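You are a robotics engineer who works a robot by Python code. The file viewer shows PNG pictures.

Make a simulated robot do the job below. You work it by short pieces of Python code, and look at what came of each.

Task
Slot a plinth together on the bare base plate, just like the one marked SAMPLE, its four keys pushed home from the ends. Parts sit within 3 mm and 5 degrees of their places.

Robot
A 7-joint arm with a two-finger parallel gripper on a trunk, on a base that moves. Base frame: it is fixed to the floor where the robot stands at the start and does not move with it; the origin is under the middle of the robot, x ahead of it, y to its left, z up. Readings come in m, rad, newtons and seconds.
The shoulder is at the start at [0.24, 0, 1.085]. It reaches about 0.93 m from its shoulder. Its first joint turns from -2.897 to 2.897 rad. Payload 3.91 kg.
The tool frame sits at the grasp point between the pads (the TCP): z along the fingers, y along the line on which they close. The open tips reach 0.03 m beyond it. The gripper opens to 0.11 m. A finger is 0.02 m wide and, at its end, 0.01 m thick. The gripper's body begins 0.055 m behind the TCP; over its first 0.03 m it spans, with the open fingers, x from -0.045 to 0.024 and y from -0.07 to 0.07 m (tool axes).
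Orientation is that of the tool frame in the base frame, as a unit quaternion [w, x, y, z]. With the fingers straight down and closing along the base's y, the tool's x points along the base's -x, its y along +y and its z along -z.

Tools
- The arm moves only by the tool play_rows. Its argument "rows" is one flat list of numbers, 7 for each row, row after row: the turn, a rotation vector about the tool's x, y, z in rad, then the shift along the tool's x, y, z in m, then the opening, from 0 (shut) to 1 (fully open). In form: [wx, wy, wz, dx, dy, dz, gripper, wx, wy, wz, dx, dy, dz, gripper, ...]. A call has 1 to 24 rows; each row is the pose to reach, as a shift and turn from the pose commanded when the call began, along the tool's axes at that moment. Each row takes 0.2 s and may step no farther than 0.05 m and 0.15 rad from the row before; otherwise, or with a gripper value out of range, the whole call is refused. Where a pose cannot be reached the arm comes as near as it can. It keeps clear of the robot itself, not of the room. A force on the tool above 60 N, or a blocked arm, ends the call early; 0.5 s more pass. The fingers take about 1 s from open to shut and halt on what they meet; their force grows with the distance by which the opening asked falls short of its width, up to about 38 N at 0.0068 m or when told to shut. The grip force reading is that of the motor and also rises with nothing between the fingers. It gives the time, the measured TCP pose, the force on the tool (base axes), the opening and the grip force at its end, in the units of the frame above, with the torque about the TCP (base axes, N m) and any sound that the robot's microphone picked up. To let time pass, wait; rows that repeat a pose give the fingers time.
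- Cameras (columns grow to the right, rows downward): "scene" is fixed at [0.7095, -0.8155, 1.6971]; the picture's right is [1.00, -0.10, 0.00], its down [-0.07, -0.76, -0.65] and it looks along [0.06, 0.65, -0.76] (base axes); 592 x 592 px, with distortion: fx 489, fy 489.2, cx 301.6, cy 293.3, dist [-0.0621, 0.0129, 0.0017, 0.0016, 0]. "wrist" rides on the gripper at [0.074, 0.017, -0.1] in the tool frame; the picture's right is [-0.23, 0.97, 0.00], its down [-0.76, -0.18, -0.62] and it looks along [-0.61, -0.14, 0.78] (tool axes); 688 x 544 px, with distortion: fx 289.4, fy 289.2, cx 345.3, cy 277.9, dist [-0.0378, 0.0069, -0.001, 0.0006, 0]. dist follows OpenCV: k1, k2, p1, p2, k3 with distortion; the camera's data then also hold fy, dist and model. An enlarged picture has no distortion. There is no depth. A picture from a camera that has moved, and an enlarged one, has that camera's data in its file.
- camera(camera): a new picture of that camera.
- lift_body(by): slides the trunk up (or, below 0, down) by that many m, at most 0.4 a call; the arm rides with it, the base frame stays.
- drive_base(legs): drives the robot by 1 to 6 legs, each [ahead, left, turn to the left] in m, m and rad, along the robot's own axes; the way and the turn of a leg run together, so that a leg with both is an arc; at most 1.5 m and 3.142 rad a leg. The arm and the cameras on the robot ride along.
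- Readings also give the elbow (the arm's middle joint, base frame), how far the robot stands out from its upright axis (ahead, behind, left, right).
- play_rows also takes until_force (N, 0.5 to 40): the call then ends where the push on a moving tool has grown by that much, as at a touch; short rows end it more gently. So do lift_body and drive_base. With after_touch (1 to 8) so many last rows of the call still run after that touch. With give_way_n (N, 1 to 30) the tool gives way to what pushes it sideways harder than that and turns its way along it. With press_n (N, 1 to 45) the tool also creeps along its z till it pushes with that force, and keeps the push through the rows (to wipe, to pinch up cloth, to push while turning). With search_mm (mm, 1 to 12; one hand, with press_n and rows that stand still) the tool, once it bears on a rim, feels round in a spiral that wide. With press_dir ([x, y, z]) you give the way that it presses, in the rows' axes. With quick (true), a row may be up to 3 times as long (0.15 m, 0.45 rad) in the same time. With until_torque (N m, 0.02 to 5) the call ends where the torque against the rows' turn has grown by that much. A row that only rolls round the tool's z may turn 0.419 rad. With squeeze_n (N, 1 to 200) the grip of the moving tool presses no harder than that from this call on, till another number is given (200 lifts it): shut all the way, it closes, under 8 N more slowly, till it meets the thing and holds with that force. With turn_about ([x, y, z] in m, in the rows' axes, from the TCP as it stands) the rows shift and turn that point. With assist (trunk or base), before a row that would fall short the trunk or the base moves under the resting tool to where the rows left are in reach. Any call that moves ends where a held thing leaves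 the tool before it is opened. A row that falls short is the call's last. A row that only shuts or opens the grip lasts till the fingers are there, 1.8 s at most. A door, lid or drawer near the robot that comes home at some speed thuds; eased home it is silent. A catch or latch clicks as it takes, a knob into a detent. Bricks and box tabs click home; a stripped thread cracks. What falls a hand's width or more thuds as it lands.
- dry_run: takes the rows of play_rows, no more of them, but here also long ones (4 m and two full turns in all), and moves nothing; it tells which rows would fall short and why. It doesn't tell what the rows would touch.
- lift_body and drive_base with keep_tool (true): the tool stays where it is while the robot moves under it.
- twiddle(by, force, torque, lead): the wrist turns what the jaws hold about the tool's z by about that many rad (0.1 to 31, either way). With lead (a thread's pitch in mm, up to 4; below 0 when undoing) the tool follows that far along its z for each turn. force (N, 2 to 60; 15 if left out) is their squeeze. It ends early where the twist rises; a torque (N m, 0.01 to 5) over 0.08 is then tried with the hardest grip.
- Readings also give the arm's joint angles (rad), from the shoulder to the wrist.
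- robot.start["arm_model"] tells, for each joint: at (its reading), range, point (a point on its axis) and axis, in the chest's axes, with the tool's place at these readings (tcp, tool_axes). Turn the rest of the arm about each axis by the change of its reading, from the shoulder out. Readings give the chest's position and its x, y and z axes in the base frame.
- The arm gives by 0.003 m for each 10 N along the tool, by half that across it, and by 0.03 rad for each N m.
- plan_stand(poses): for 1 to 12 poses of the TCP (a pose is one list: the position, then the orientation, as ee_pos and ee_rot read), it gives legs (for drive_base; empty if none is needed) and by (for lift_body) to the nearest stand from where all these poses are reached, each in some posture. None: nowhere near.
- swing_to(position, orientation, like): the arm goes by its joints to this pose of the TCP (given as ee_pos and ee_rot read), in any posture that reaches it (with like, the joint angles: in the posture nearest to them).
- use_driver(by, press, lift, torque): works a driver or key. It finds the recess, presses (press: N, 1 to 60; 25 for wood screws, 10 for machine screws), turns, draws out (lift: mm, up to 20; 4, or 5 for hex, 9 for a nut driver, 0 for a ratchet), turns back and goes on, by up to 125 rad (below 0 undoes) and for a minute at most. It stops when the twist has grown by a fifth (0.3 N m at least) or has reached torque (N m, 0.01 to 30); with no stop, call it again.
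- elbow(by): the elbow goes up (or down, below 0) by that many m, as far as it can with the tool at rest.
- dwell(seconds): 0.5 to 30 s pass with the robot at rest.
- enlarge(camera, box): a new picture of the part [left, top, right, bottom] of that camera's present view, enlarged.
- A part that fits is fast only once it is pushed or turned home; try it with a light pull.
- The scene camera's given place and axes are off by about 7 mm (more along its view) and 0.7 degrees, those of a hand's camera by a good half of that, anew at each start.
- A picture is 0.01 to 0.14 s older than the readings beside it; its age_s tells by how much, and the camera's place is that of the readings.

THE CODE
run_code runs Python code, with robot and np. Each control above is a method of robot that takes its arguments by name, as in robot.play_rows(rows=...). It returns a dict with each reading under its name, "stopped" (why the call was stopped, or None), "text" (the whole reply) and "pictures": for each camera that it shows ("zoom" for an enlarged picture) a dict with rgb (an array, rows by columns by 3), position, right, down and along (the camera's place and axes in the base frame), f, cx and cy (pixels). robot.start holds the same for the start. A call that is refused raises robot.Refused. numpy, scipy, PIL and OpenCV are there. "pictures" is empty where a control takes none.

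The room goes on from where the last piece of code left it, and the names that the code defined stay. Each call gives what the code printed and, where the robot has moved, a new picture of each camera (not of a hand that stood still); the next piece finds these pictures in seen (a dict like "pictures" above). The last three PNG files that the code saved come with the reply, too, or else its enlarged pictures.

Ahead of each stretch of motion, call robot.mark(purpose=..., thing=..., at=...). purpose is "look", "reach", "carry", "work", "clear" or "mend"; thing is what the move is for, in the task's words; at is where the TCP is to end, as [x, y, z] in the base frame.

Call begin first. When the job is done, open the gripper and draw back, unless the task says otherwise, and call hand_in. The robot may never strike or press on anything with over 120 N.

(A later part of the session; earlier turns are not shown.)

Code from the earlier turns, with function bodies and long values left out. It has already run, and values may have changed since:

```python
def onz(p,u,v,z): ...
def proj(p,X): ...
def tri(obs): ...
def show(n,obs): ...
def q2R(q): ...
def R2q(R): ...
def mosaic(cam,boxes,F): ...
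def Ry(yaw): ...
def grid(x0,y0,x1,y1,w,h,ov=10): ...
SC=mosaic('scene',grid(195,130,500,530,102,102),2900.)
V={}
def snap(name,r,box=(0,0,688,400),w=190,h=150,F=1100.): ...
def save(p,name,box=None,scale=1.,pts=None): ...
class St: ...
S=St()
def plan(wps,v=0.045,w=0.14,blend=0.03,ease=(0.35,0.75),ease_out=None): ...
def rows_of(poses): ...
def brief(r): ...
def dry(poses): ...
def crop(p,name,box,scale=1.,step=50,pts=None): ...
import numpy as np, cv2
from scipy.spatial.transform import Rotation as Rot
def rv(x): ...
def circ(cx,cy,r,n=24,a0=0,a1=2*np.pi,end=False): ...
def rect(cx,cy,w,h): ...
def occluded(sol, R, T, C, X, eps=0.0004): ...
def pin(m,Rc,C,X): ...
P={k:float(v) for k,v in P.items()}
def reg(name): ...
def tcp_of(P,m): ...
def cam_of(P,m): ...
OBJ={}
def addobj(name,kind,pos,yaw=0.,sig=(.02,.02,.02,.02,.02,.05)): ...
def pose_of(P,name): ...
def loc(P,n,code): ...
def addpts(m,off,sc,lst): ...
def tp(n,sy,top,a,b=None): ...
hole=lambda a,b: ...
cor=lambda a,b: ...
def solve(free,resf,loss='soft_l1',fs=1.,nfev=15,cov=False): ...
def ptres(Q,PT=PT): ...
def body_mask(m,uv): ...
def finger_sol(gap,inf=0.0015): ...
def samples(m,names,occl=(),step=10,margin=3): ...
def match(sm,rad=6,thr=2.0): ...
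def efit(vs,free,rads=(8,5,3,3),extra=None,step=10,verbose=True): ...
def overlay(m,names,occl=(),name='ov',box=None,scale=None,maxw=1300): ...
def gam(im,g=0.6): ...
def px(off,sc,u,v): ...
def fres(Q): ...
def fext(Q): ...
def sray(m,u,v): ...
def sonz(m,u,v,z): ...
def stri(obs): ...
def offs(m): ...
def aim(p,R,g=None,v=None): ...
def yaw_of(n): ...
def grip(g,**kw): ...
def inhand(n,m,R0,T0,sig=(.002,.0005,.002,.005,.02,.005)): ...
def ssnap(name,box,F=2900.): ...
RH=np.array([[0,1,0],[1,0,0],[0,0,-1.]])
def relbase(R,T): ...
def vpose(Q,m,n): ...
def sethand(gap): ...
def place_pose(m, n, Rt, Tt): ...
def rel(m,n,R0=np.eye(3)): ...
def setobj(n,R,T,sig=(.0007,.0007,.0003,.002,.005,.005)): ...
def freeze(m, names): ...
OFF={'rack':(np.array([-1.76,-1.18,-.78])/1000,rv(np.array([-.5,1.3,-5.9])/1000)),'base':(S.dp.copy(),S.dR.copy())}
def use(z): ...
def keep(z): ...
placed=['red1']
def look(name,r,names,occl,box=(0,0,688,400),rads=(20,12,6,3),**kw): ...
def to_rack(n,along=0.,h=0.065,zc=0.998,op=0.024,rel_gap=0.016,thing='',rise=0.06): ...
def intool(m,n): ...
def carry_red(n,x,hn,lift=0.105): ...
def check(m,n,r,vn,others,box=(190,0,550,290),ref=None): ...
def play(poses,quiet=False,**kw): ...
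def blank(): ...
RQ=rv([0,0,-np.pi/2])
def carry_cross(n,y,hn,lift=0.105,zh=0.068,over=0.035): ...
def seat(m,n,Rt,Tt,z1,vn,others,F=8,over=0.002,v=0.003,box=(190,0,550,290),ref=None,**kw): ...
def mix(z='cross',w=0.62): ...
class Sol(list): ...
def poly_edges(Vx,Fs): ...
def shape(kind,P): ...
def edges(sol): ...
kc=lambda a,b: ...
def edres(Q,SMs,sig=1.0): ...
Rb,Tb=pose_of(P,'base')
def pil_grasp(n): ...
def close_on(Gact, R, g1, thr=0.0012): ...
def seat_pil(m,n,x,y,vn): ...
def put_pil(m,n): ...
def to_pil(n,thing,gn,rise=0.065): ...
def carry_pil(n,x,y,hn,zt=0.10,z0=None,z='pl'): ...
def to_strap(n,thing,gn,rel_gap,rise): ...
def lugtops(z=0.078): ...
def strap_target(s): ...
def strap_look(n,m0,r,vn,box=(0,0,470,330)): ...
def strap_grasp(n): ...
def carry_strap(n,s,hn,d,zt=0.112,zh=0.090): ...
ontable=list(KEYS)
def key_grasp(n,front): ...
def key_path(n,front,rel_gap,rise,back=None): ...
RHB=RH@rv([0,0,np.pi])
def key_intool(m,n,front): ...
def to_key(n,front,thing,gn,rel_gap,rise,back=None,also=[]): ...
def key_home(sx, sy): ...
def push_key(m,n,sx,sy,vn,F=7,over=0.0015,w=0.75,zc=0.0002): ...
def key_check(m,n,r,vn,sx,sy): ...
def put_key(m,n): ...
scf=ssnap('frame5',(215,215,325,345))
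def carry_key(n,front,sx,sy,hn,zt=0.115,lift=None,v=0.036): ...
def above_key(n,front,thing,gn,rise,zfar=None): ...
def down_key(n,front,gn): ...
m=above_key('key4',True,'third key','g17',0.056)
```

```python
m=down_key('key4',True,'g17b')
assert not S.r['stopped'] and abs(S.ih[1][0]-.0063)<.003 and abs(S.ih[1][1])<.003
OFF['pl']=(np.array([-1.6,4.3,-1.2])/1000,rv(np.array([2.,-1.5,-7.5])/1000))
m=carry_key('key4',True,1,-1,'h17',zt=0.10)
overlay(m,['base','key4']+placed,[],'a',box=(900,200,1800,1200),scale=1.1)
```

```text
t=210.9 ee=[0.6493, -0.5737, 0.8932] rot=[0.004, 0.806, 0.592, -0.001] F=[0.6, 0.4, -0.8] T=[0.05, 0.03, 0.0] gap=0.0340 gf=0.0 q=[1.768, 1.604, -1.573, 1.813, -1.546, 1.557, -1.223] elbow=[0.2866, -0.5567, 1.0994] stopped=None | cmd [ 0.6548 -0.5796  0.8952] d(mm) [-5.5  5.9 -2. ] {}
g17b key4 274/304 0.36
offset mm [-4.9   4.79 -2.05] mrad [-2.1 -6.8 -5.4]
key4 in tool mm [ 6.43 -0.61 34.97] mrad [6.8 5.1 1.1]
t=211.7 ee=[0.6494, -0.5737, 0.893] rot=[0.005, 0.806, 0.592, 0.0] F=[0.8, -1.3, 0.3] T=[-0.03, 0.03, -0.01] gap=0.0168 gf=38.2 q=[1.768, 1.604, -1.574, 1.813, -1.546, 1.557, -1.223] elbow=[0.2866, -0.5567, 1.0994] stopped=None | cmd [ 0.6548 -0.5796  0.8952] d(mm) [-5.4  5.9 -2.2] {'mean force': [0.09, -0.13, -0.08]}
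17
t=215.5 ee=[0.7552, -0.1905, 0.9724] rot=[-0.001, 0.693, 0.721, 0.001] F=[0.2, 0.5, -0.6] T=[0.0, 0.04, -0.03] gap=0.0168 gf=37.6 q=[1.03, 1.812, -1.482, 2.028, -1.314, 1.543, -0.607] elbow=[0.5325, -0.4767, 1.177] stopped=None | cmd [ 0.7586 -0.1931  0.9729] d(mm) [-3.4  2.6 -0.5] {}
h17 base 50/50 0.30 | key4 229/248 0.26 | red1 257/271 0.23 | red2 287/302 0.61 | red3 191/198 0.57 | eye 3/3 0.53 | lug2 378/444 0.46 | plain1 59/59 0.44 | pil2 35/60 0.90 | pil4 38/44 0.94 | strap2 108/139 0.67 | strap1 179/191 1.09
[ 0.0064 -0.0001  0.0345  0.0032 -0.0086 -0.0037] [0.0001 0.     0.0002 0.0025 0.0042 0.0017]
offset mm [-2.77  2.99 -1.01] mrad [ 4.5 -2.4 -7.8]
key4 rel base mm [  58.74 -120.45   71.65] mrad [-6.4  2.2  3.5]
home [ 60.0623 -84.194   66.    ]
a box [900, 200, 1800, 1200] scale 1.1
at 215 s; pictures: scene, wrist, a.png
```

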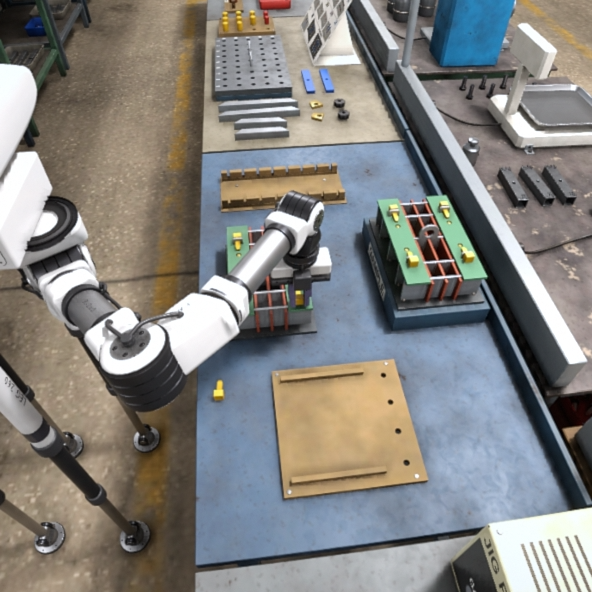

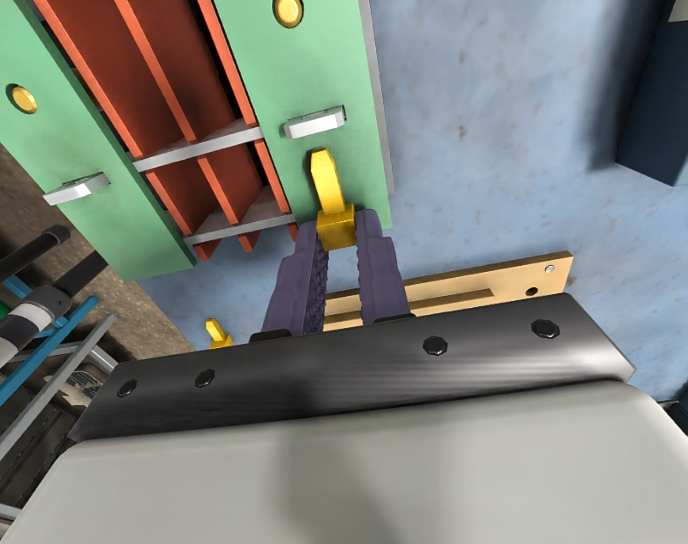

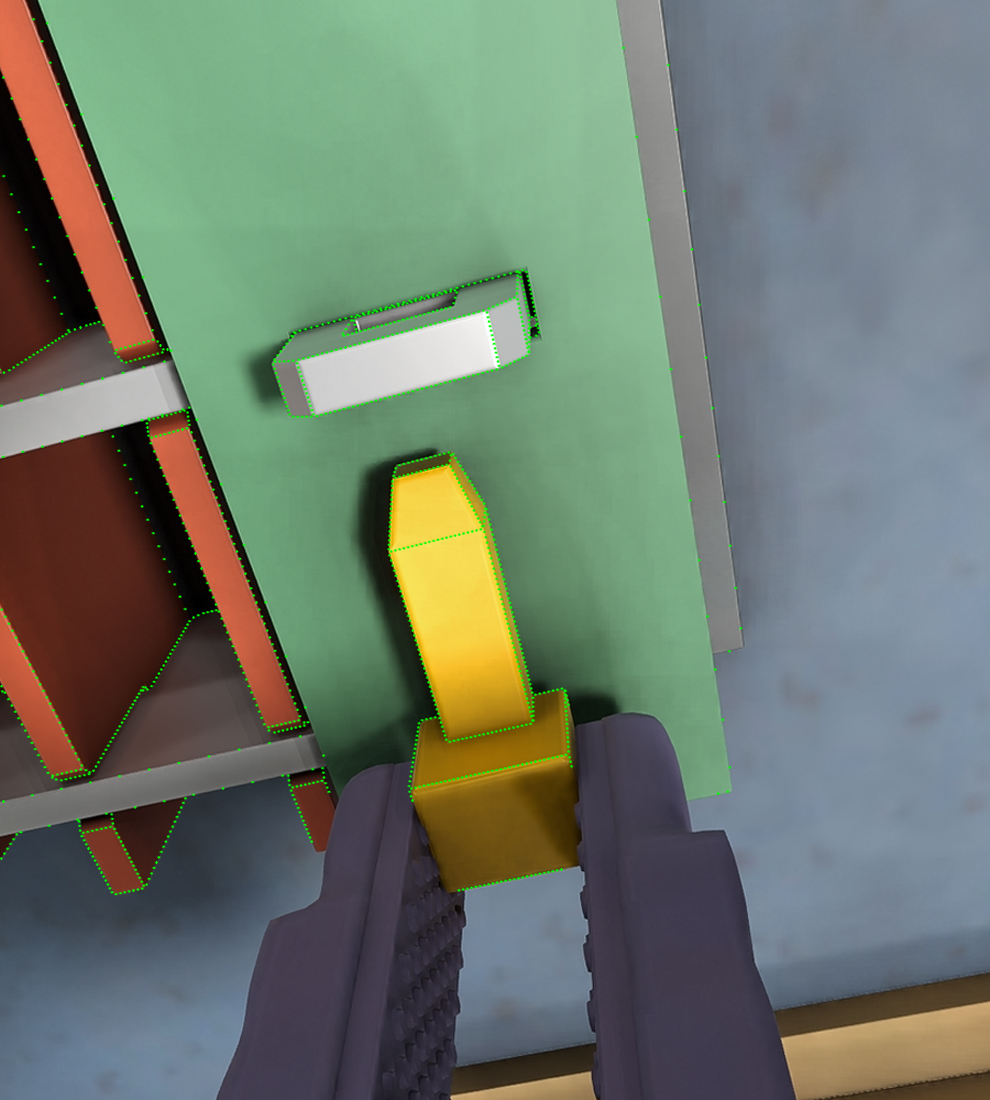

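```python
m=push_key(m,'key4',1,-1,'i17',zc=0.0004,w=0.8)
overlay(m,['base','key4']+placed,[],'a',box=(900,300,1800,1200),scale=1.1)
```

```text
t=218.3 ee=[0.7557, -0.1525, 0.9682] rot=[0.003, 0.693, 0.721, -0.001] F=[-0.3, -2.5, 1.9] T=[-0.1, -0.01, 0.0] gap=0.0168 gf=38.5 q=[0.937, 1.819, -1.501, 2.023, -1.319, 1.527, -0.522] elbow=[0.5581, -0.4552, 1.1811] stopped=None | cmd [ 0.7581 -0.1556  0.9677] d(mm) [-2.4  3.1  0.5] {}
i17 base 47/47 0.91 | key4 183/188 0.31 | red1 300/321 0.28 | red2 303/321 0.45 | red3 180/182 0.55 | eye 375/388 0.35 | lug2 257/346 1.74 | plain1 42/42 0.72 | pil2 37/61 0.98 | pil3 3/3 0.12 | pil4 25/34 0.87 | strap2 106/126 0.76 | strap1 157/182 1.32
in hand [ 0.0063 -0.0002  0.0344  0.0058 -0.0164 -0.0042]
key4 rel base mm [ 60.64 -83.64  67.32] mrad [-21.1   2.4   3.1]
home [ 60.0623 -84.194   66.    ]
a box [900, 300, 1800, 1200] scale 1.1
at 218 s; pictures: scene, wrist, a.png
```

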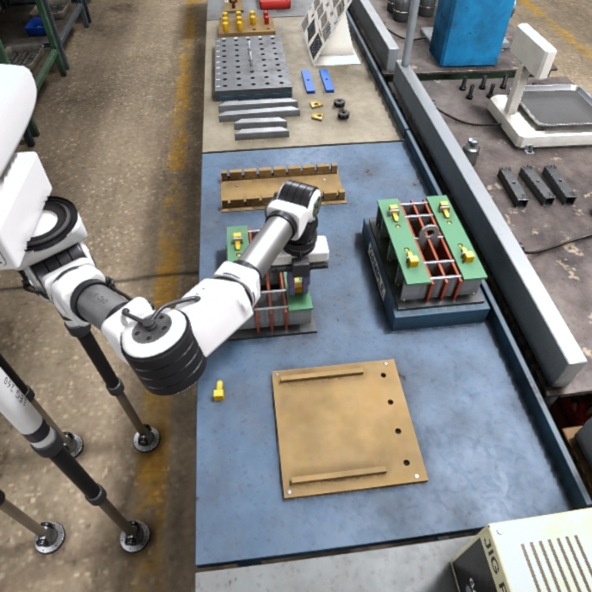

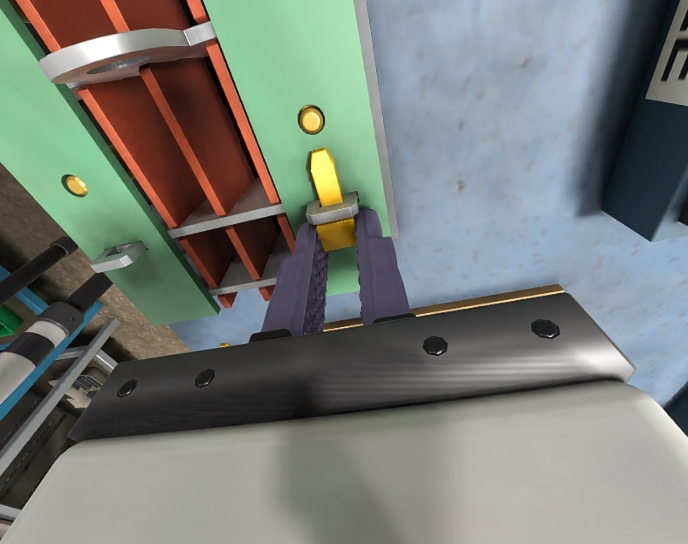

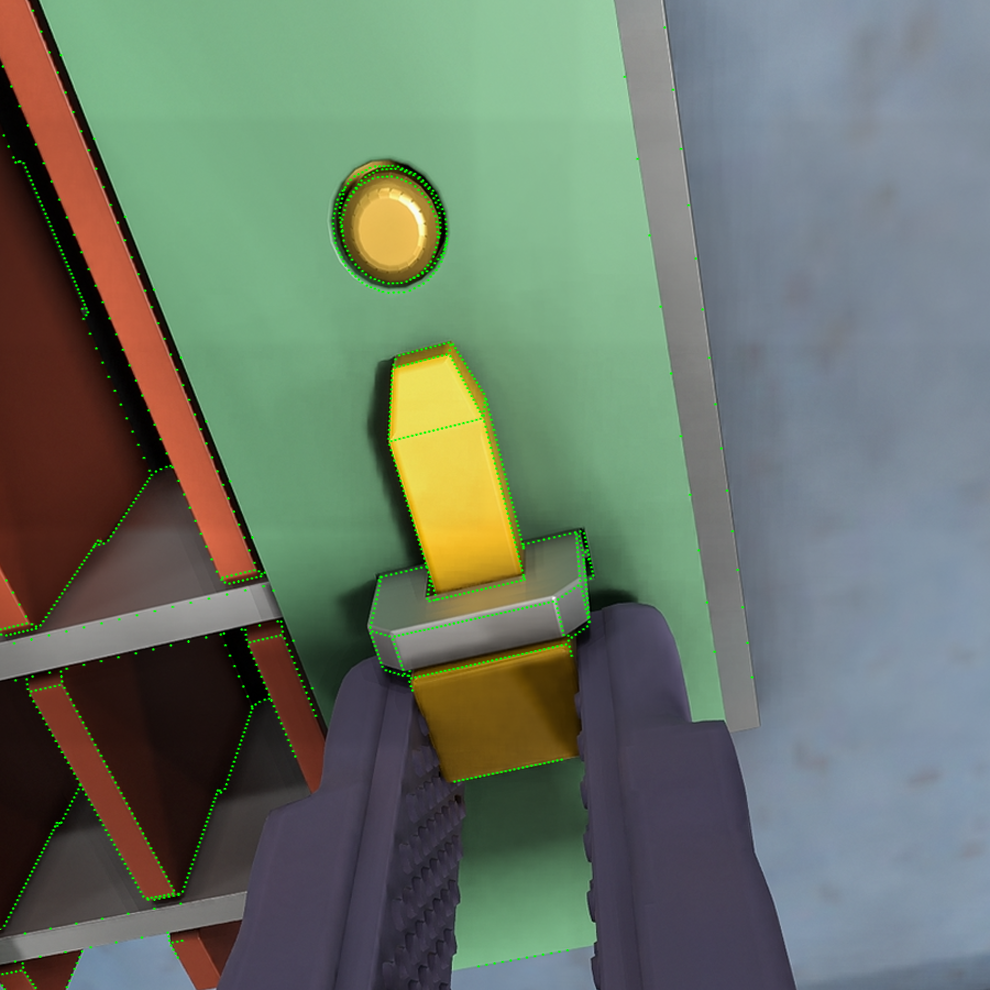

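```python
put_key(m,'key4')
OFF['keys']=(np.array([-3.2,5.0,-1.6])/1000,rv(np.array([2.,-2.5,-7.5])/1000))
m=above_key('key2',True,'last key','g18',0.042,zfar=0.978)
overlay(m,['key2'],[],'a',box=(1000,500,1700,1200),scale=1.0)
```

```text
t=219.1 ee=[0.7545, -0.1511, 0.9659] rot=[0.003, 0.693, 0.721, -0.001] F=[0.8, 0.3, 0.2] T=[0.02, 0.0, -0.04] gap=0.0281 gf=0.1 q=[0.935, 1.819, -1.503, 2.025, -1.323, 1.525, -0.52] elbow=[0.5603, -0.4523, 1.1802] stopped=None | cmd [ 0.7581 -0.1556  0.9677] d(mm) [-3.6  4.5 -1.8] {'mean force': [-0.51, -1.98, 1.87]}
t=222.1 ee=[0.5878, -0.3526, 0.9199] rot=[0.0, 0.719, 0.695, -0.002] F=[0.0, -0.1, -0.3] T=[-0.01, 0.03, 0.02] gap=0.0339 gf=0.1 q=[1.77, 1.639, -1.475, 2.454, -1.454, 1.583, -0.85] elbow=[0.2856, -0.5545, 1.1201] stopped=None | cmd [ 0.5905 -0.3573  0.9218] d(mm) [-2.7  4.7 -1.9] {}
g18 key2 235/263 0.32
offset mm [-2.94  4.9  -2.35] mrad [-0.7  0.1 -8.9]
key2 in tool mm [ 6.56 -0.13 61.23] mrad [-2.2  2.6 -1.4]
a box [1000, 500, 1700, 1200] scale 1.0
at 222 s; pictures: scene, wrist, a.png
```

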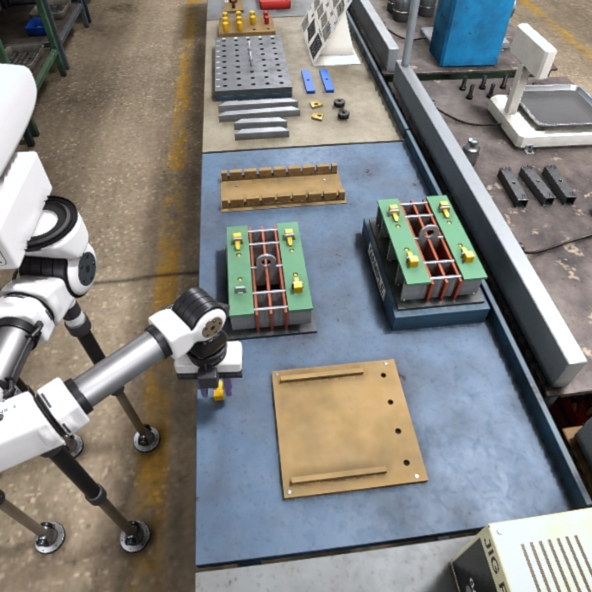

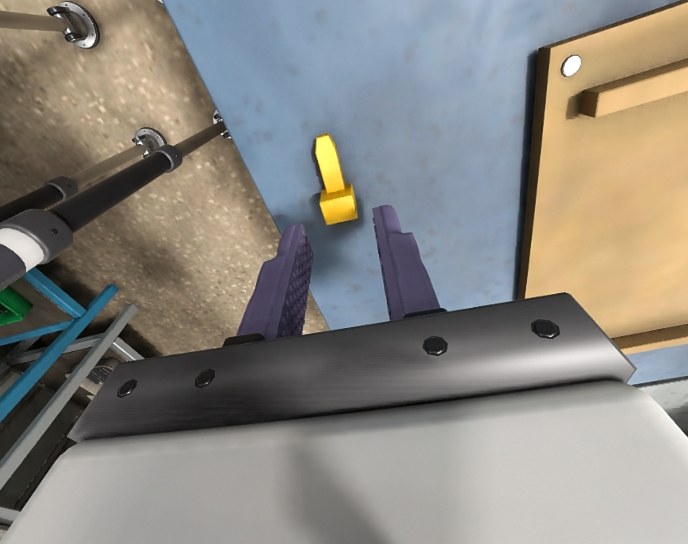

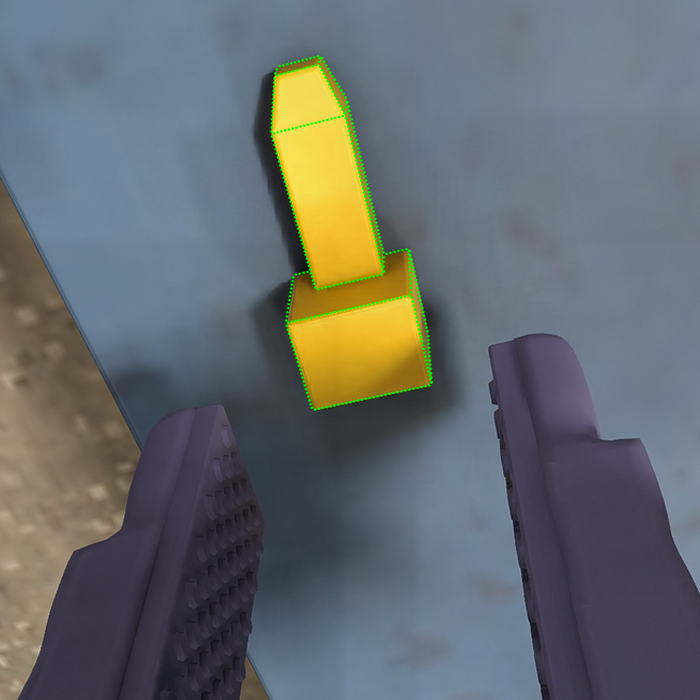

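```python
m=down_key('key2',True,'g18b')
assert not S.r['stopped'] and abs(S.ih[1][0]-.0063)<.003 and abs(S.ih[1][1])<.003
OFF['pl']=(np.array([-2.2,4.3,-1.4])/1000,rv(np.array([1.5,-1.,-7.5])/1000))
m=carry_key('key2',True,-1,-1,'h18',zt=0.096,v=0.033)
overlay(m,['base','key2']+placed,[],'a',box=(900,200,1800,1200),scale=1.0)
```

```text
t=223.7 ee=[0.5869, -0.3515, 0.8922] rot=[0.0, 0.719, 0.695, -0.003] F=[0.3, 0.5, 0.2] T=[0.01, -0.03, 0.02] gap=0.0339 gf=0.1 q=[1.766, 1.611, -1.56, 2.461, -1.538, 1.55, -0.846] elbow=[0.2882, -0.5548, 1.1068] stopped=None | cmd [ 0.5903 -0.3572  0.8944] d(mm) [-3.4  5.7 -2.2] {}
g18b key2 280/306 0.42
offset mm [-2.86  5.12 -2.68] mrad [ -3.4   1.4 -10.9]
key2 in tool mm [ 6.21 -0.11 33.46] mrad [-1.5  3.4 -2.3]
t=224.7 ee=[0.5869, -0.3516, 0.8923] rot=[0.001, 0.718, 0.696, 0.002] F=[-0.7, 0.4, 0.2] T=[-0.01, 0.03, -0.03] gap=0.0170 gf=38.3 q=[1.772, 1.607, -1.559, 2.463, -1.539, 1.546, -0.85] elbow=[0.2875, -0.5546, 1.1039] stopped=None | cmd [ 0.5903 -0.3572  0.8944] d(mm) [-3.4  5.6 -2.1] {'mean force': [-0.01, 0.04, 0.33]}
11
t=227.2 ee=[0.6365, -0.1924, 0.9717] rot=[0.002, 0.694, 0.72, 0.001] F=[1.3, 0.0, -0.7] T=[-0.01, -0.01, 0.03] gap=0.0170 gf=38.2 q=[1.248, 1.84, -1.382, 2.41, -1.257, 1.494, -0.435] elbow=[0.4681, -0.51, 1.1957] stopped=None | cmd [ 0.6393 -0.1978  0.9716] d(mm) [-2.8  5.4  0.1] {}
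h18 base 18/23 0.35 | key2 226/246 0.25 | red1 206/231 0.55 | red2 244/261 0.47 | red3 240/277 0.38 | lug2 427/494 0.58 | plain1 81/87 0.31 | pil4 46/71 0.83 | strap2 95/105 0.36 | strap1 126/152 0.79 | key4 177/257 1.21
[ 0.0059 -0.0001  0.0333  0.0016 -0.0145 -0.0038] [0.0001 0.     0.0002 0.0025 0.0043 0.0017]
offset mm [-2.23  5.17 -1.85] mrad [ 0.1 -5.3 -8.4]
key2 rel base mm [ -59.9  -118.7    70.74] mrad [-16.4  -2.7   2.9]
home [-59.9377 -84.247   66.    ]
a box [900, 200, 1800, 1200] scale 1.0
at 227 s; pictures: scene, wrist, a.png
```

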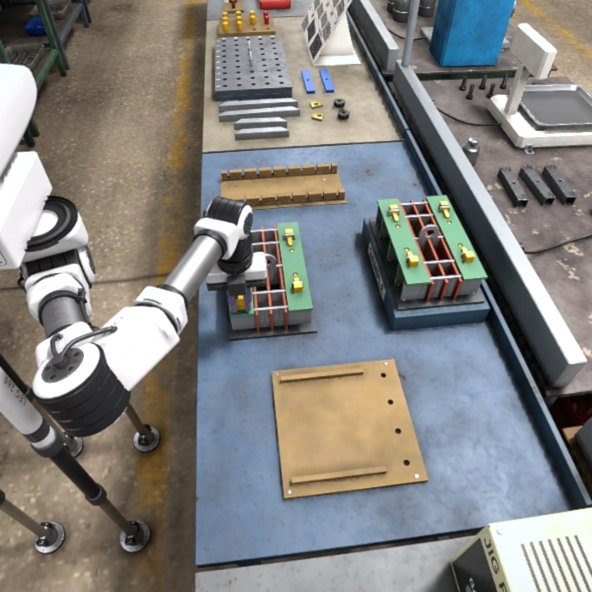

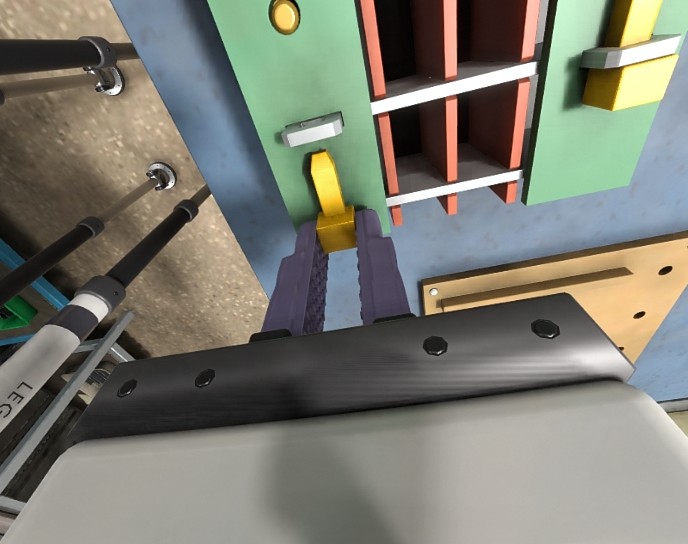

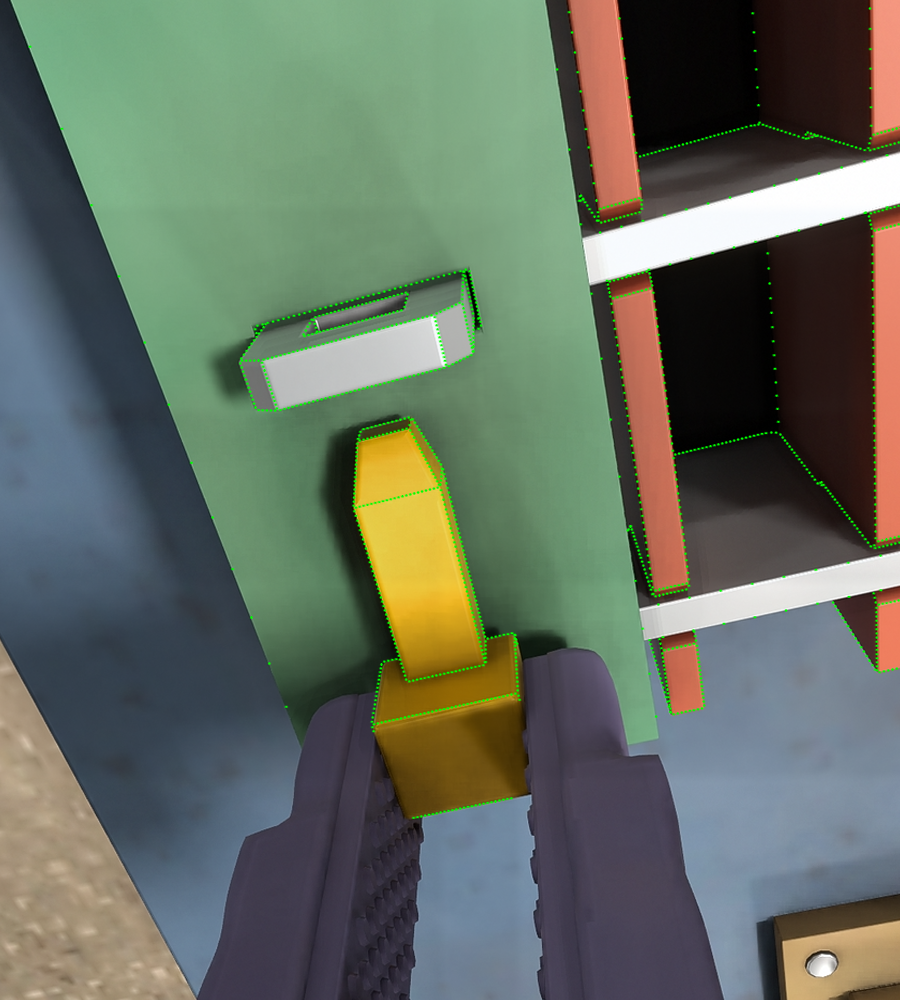

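```python
m=push_key(m,'key2',-1,-1,'i18',zc=0.0005,w=0.8)
overlay(m,['base','key2']+placed,[],'a',box=(900,300,1800,1200),scale=1.1)
```

```text
t=229.8 ee=[0.6344, -0.1579, 0.9675] rot=[0.002, 0.694, 0.72, 0.001] F=[0.1, -1.9, 3.5] T=[0.02, 0.02, -0.03] gap=0.0170 gf=37.0 q=[1.136, 1.859, -1.403, 2.41, -1.258, 1.466, -0.328] elbow=[0.501, -0.4915, 1.1984] stopped=None | cmd [ 0.6377 -0.1617  0.9673] d(mm) [-3.3  3.8  0.2] {}
i18 base 42/58 0.53 | key2 178/186 0.25 | red1 170/182 0.41 | red2 267/291 0.33 | red3 272/298 0.76 | eye 14/17 2.70 | lug2 357/410 0.51 | plain1 80/81 0.63 | pil2 42/53 1.71 | pil4 49/61 0.77 | strap2 169/185 0.56 | strap1 120/125 0.92 | key4 200/345 1.27
in hand [ 0.0059 -0.0001  0.0331  0.0032 -0.0231 -0.0046]
key2 rel base mm [-60.02 -84.42  66.8 ] mrad [-18.8  -1.7   4.4]
home [-59.9377 -84.247   66.    ]
a box [900, 300, 1800, 1200] scale 1.1
at 230 s; pictures: scene, wrist, a.png
```

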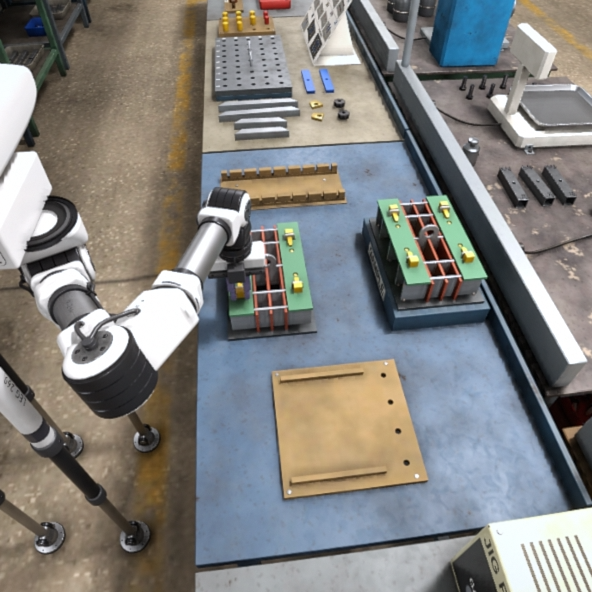

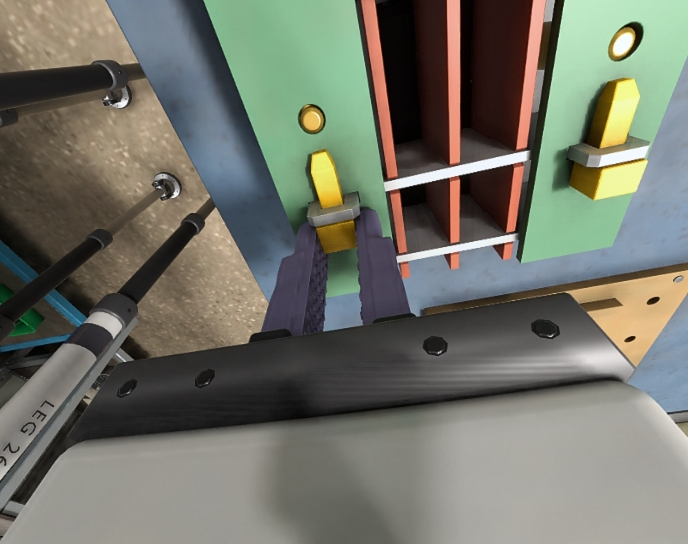

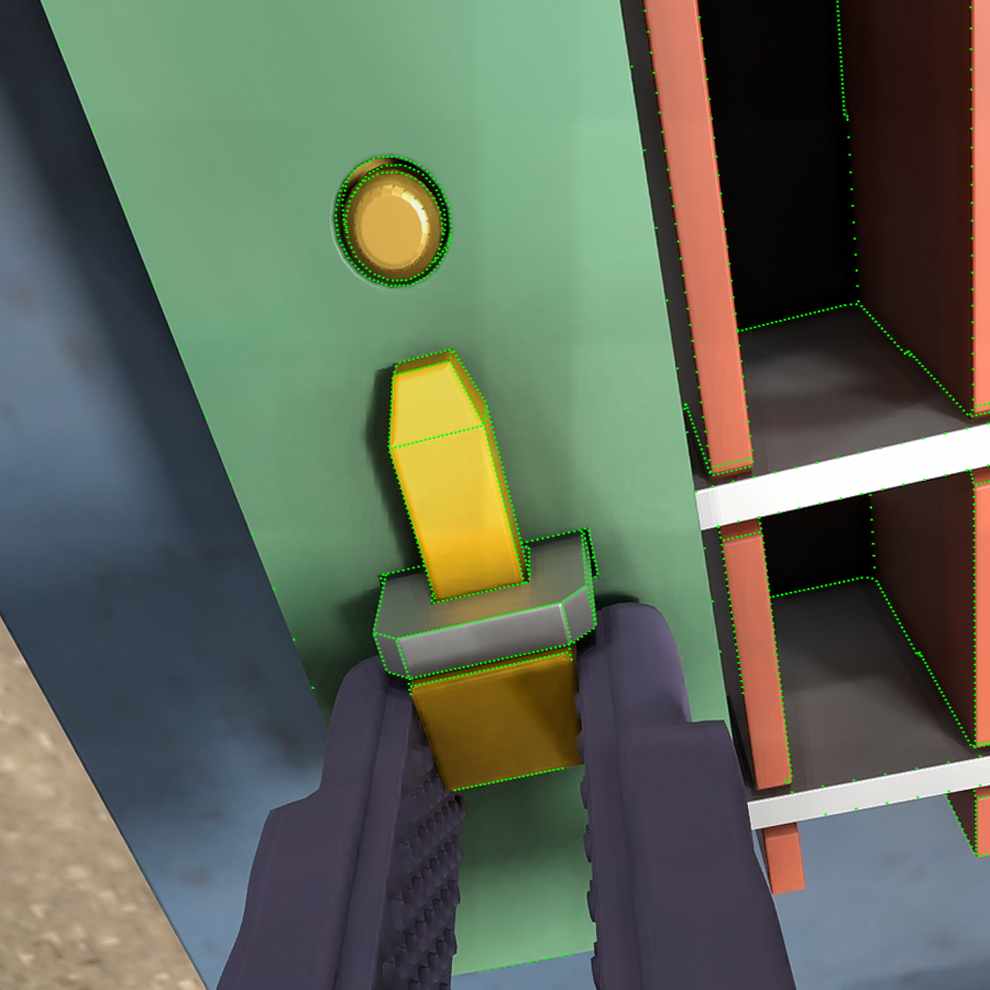

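```python
put_key(m,'key2')
robot.mark(purpose='clear',thing='last key',at=[0.60,-0.38,1.06])
grip(0.028)
cur=S.p.copy()
r=play(plan([(cur+[0,0,0.07],None,0.03,0.035),([0.603,-0.385,1.06],None,0.11,0.04)],blend=0.03))
fin=ssnap('final',(215,210,325,345))
for n in placed:
    R,T=pose_of(P,n);setobj(n,R,T,sig=(.002,.002,.0007,.01,.01,.03))
efit([(fin,placed+['base'],[])],placed,rads=(5,3,3),step=5)
NOM={'red1':(-30,0,0),'red2':(0,0,0),'red3':(30,0,0),'eye':(0,0,0),'lug1':(0,75,0),'lug2':(0,-75,0),'plain2':(0,120,0),'plain1':(0,-120,0),'pil1':(60,37.5,0),'pil2':(60,-37.5,0),'pil3':(-60,37.5,0),'pil4':(-60,-37.5,0),'strap1':(-60,0,60),'strap2':(60,0,60),'key1':(-60,84.5,66),'key3':(60,84.5,66),'key2':(-60,-84.5,66),'key4':(60,-84.5,66)}
def nomR(n): return RQ if n[:3] in('eye','lug','pla') else (rv([0,0,np.pi]) if n in('key1','key3') else np.eye(3))
for n in placed:
    R,T=relbase(*pose_of(P,n));print(n,'off mm',np.round(T*1000-NOM[n],1),'deg %.1f'%np.degrees(Rot.from_matrix(R@nomR(n).T).magnitude()))
# same nominal layout drawn on the sample
Rs,Ts=pose_of(P,'sbase');SN=[]
for n in placed:
    addobj('S'+n,OBJ[n]['kind'],Ts+Rs@np.array(NOM[n])/1000,sig=(.002,.002,.0007,.01,.01,.03));OBJ['S'+n]['R0']=Rs@nomR(n);SN.append('S'+n)
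efit([(SC,SN+['sbase'],[])],SN+['sbase'],rads=(5,3,3),step=5,verbose=False)
Rs,Ts=pose_of(P,'sbase')
for n in ['key1','key2','key3','key4','strap1','strap2','lug1','lug2']: print('sample',n,np.round(Rs.T@(pose_of(P,'S'+n)[1]-Ts)*1000-NOM[n],1))
save(fin,'a',scale=1.45);overlay(SC,SN+['sbase'],[],'b')
```

```text
t=231.0 ee=[0.6343, -0.1579, 0.9676] rot=[0.002, 0.694, 0.72, 0.001] F=[-0.3, 0.9, -0.2] T=[0.02, 0.01, -0.03] gap=0.0279 gf=0.0 q=[1.138, 1.861, -1.403, 2.41, -1.258, 1.466, -0.328] elbow=[0.501, -0.4915, 1.1984] stopped=None | cmd [ 0.6377 -0.1617  0.9673] d(mm) [-3.4  3.8  0.3] {'mean force': [0.16, -0.76, -0.09]}
t=233.5 ee=[0.5986, -0.3799, 1.0587] rot=[0.0, 0.692, 0.721, 0.003] F=[-0.4, -0.3, 0.2] T=[-0.02, -0.01, -0.01] gap=0.1100 gf=0.1 q=[1.785, 1.805, -1.15, 2.253, -1.119, 1.728, -1.058] elbow=[0.2855, -0.542, 1.1906] stopped=None | cmd [ 0.603 -0.385  1.06 ] d(mm) [-4.4  5.1 -1.3] {}
scene_final red1 229/364 0.11 | red2 165/313 0.13 | red3 209/330 0.12 | eye 137/187 0.17 | lug2 119/167 0.18 | lug1 149/218 0.19 | plain2 32/45 0.15 | plain1 126/209 0.15 | pil1 3/9 0.24 | pil2 4/9 0.06 | pil3 1/9 0.15 | pil4 3/8 0.43 | strap2 111/258 0.06 | strap1 194/258 0.11 | key1 37/78 0.28 | key3 27/77 0.30 | key4 47/84 0.43 | key2 55/84 0.18 | base 103/165 0.45
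red1 off mm [0.  0.4 0.3] deg 0.1
red2 off mm [-0.3  0.3  0.4] deg 0.0
red3 off mm [0.  0.4 0.3] deg 0.1
eye off mm [0.1 0.5 0.4] deg 0.3
lug2 off mm [0.3 0.4 0.4] deg 0.3
lug1 off mm [0.  0.6 0.3] deg 0.4
plain2 off mm [-0.1  0.6  0.2] deg 0.2
plain1 off mm [0.1 0.4 0.3] deg 0.1
pil1 off mm [ 0.5 -0.7 -0. ] deg 0.0
pil2 off mm [ 0.1 -0.6 -0. ] deg 0.0
pil3 off mm [ 0.9 -0.1  0.1] deg 0.0
pil4 off mm [ 0.2 -0.4 -0. ] deg 0.0
strap2 off mm [ 0.2 -0.   0.4] deg 0.2
strap1 off mm [0.3 0.6 0.3] deg 0.1
key1 off mm [0.2 0.6 0.5] deg 0.6
key3 off mm [-0.7  0.7  0.4] deg 0.4
key4 off mm [ 0.2 -0.2  1.2] deg 0.8
key2 off mm [0.  0.1 0.8] deg 0.5
sample key1 [-0.1 -0.1  1.6]
sample key2 [-0.1 -0.5  1.4]
sample key3 [-0.1 -0.2  1.6]
sample key4 [-0.1 -0.5  1.4]
sample strap1 [-0.3 -0.7  1.6]
sample strap2 [-0.3 -0.8  1.7]
sample lug1 [-0.3 -0.5  1.4]
sample lug2 [-0.3 -0.5  1.3]
b box [1006, 359, 1797, 1132] scale 1.423
at 233 s; pictures: scene, wrist, a.png, b.png
```

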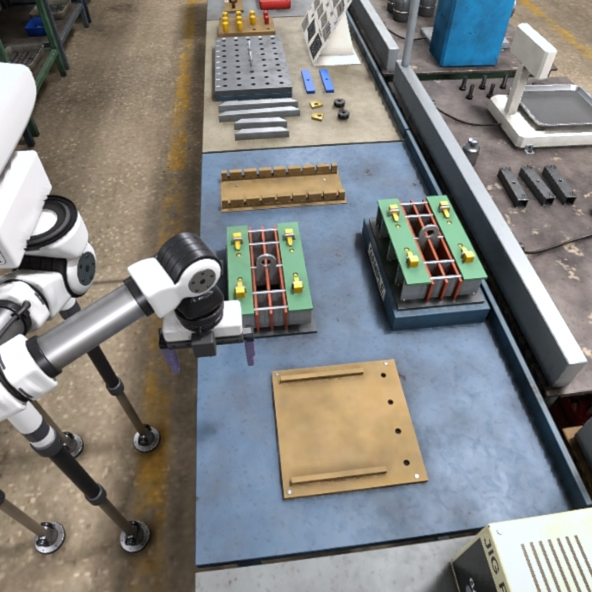

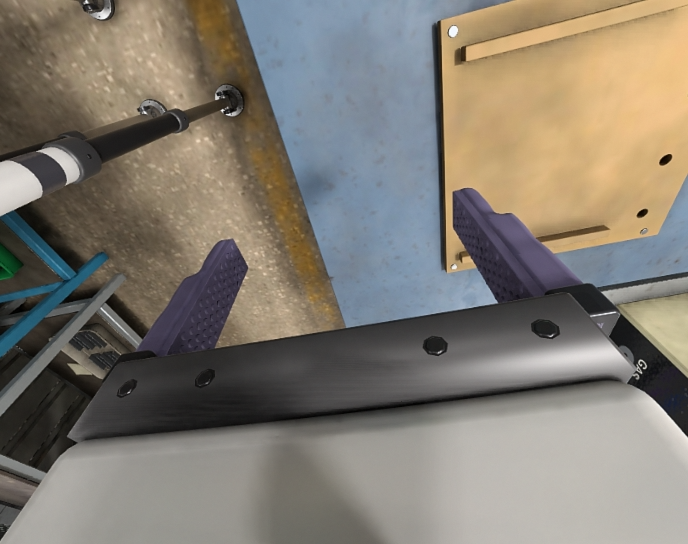

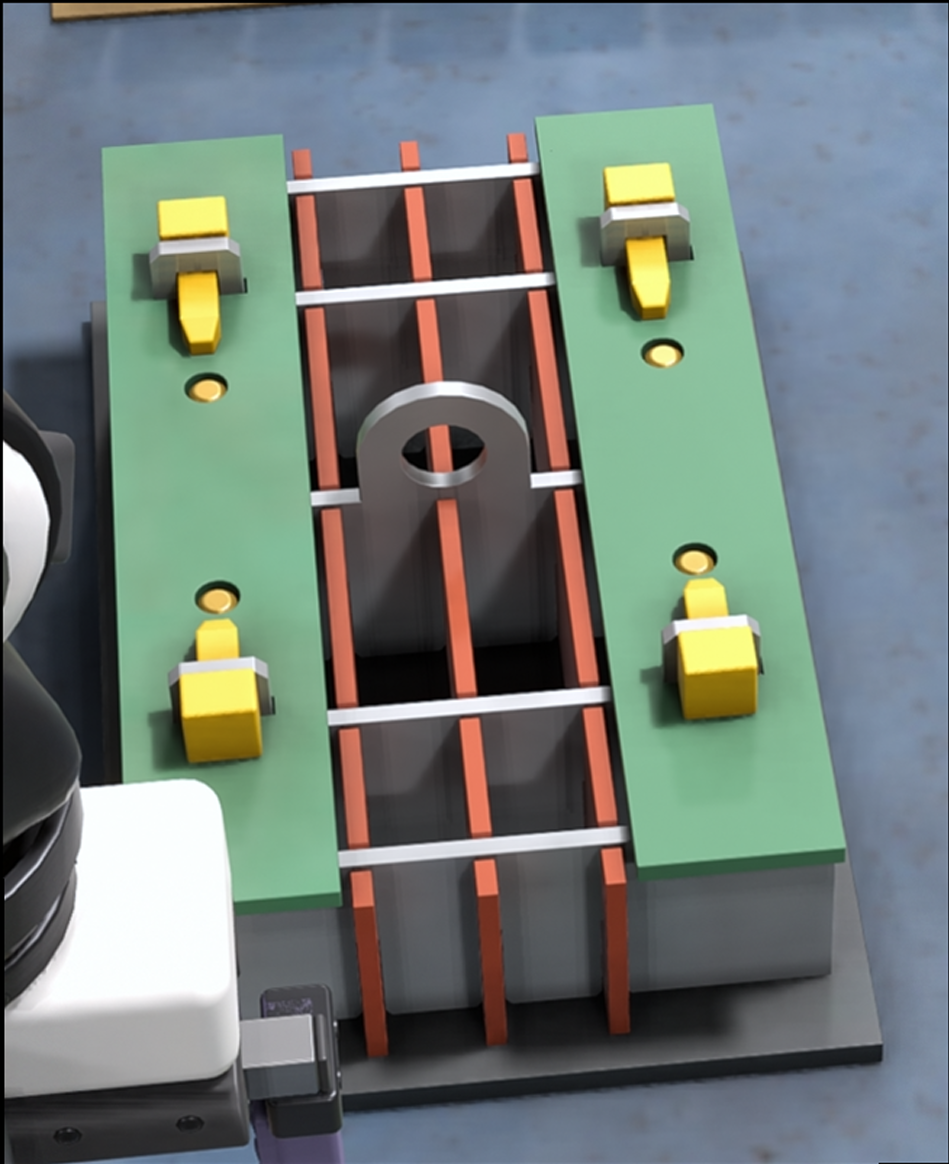

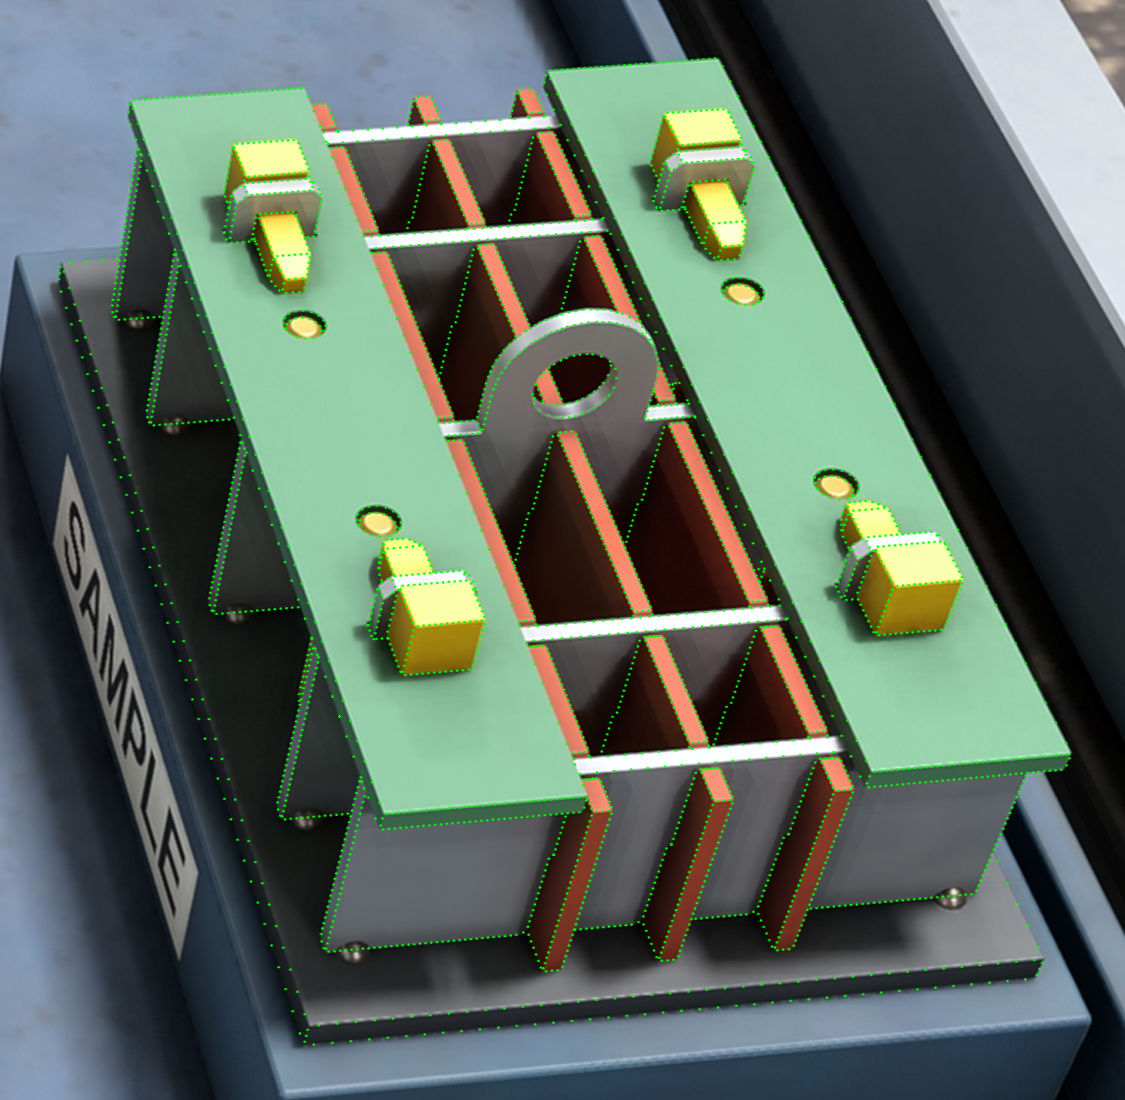

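Request:
hand_in()

```text
Handed in.
```

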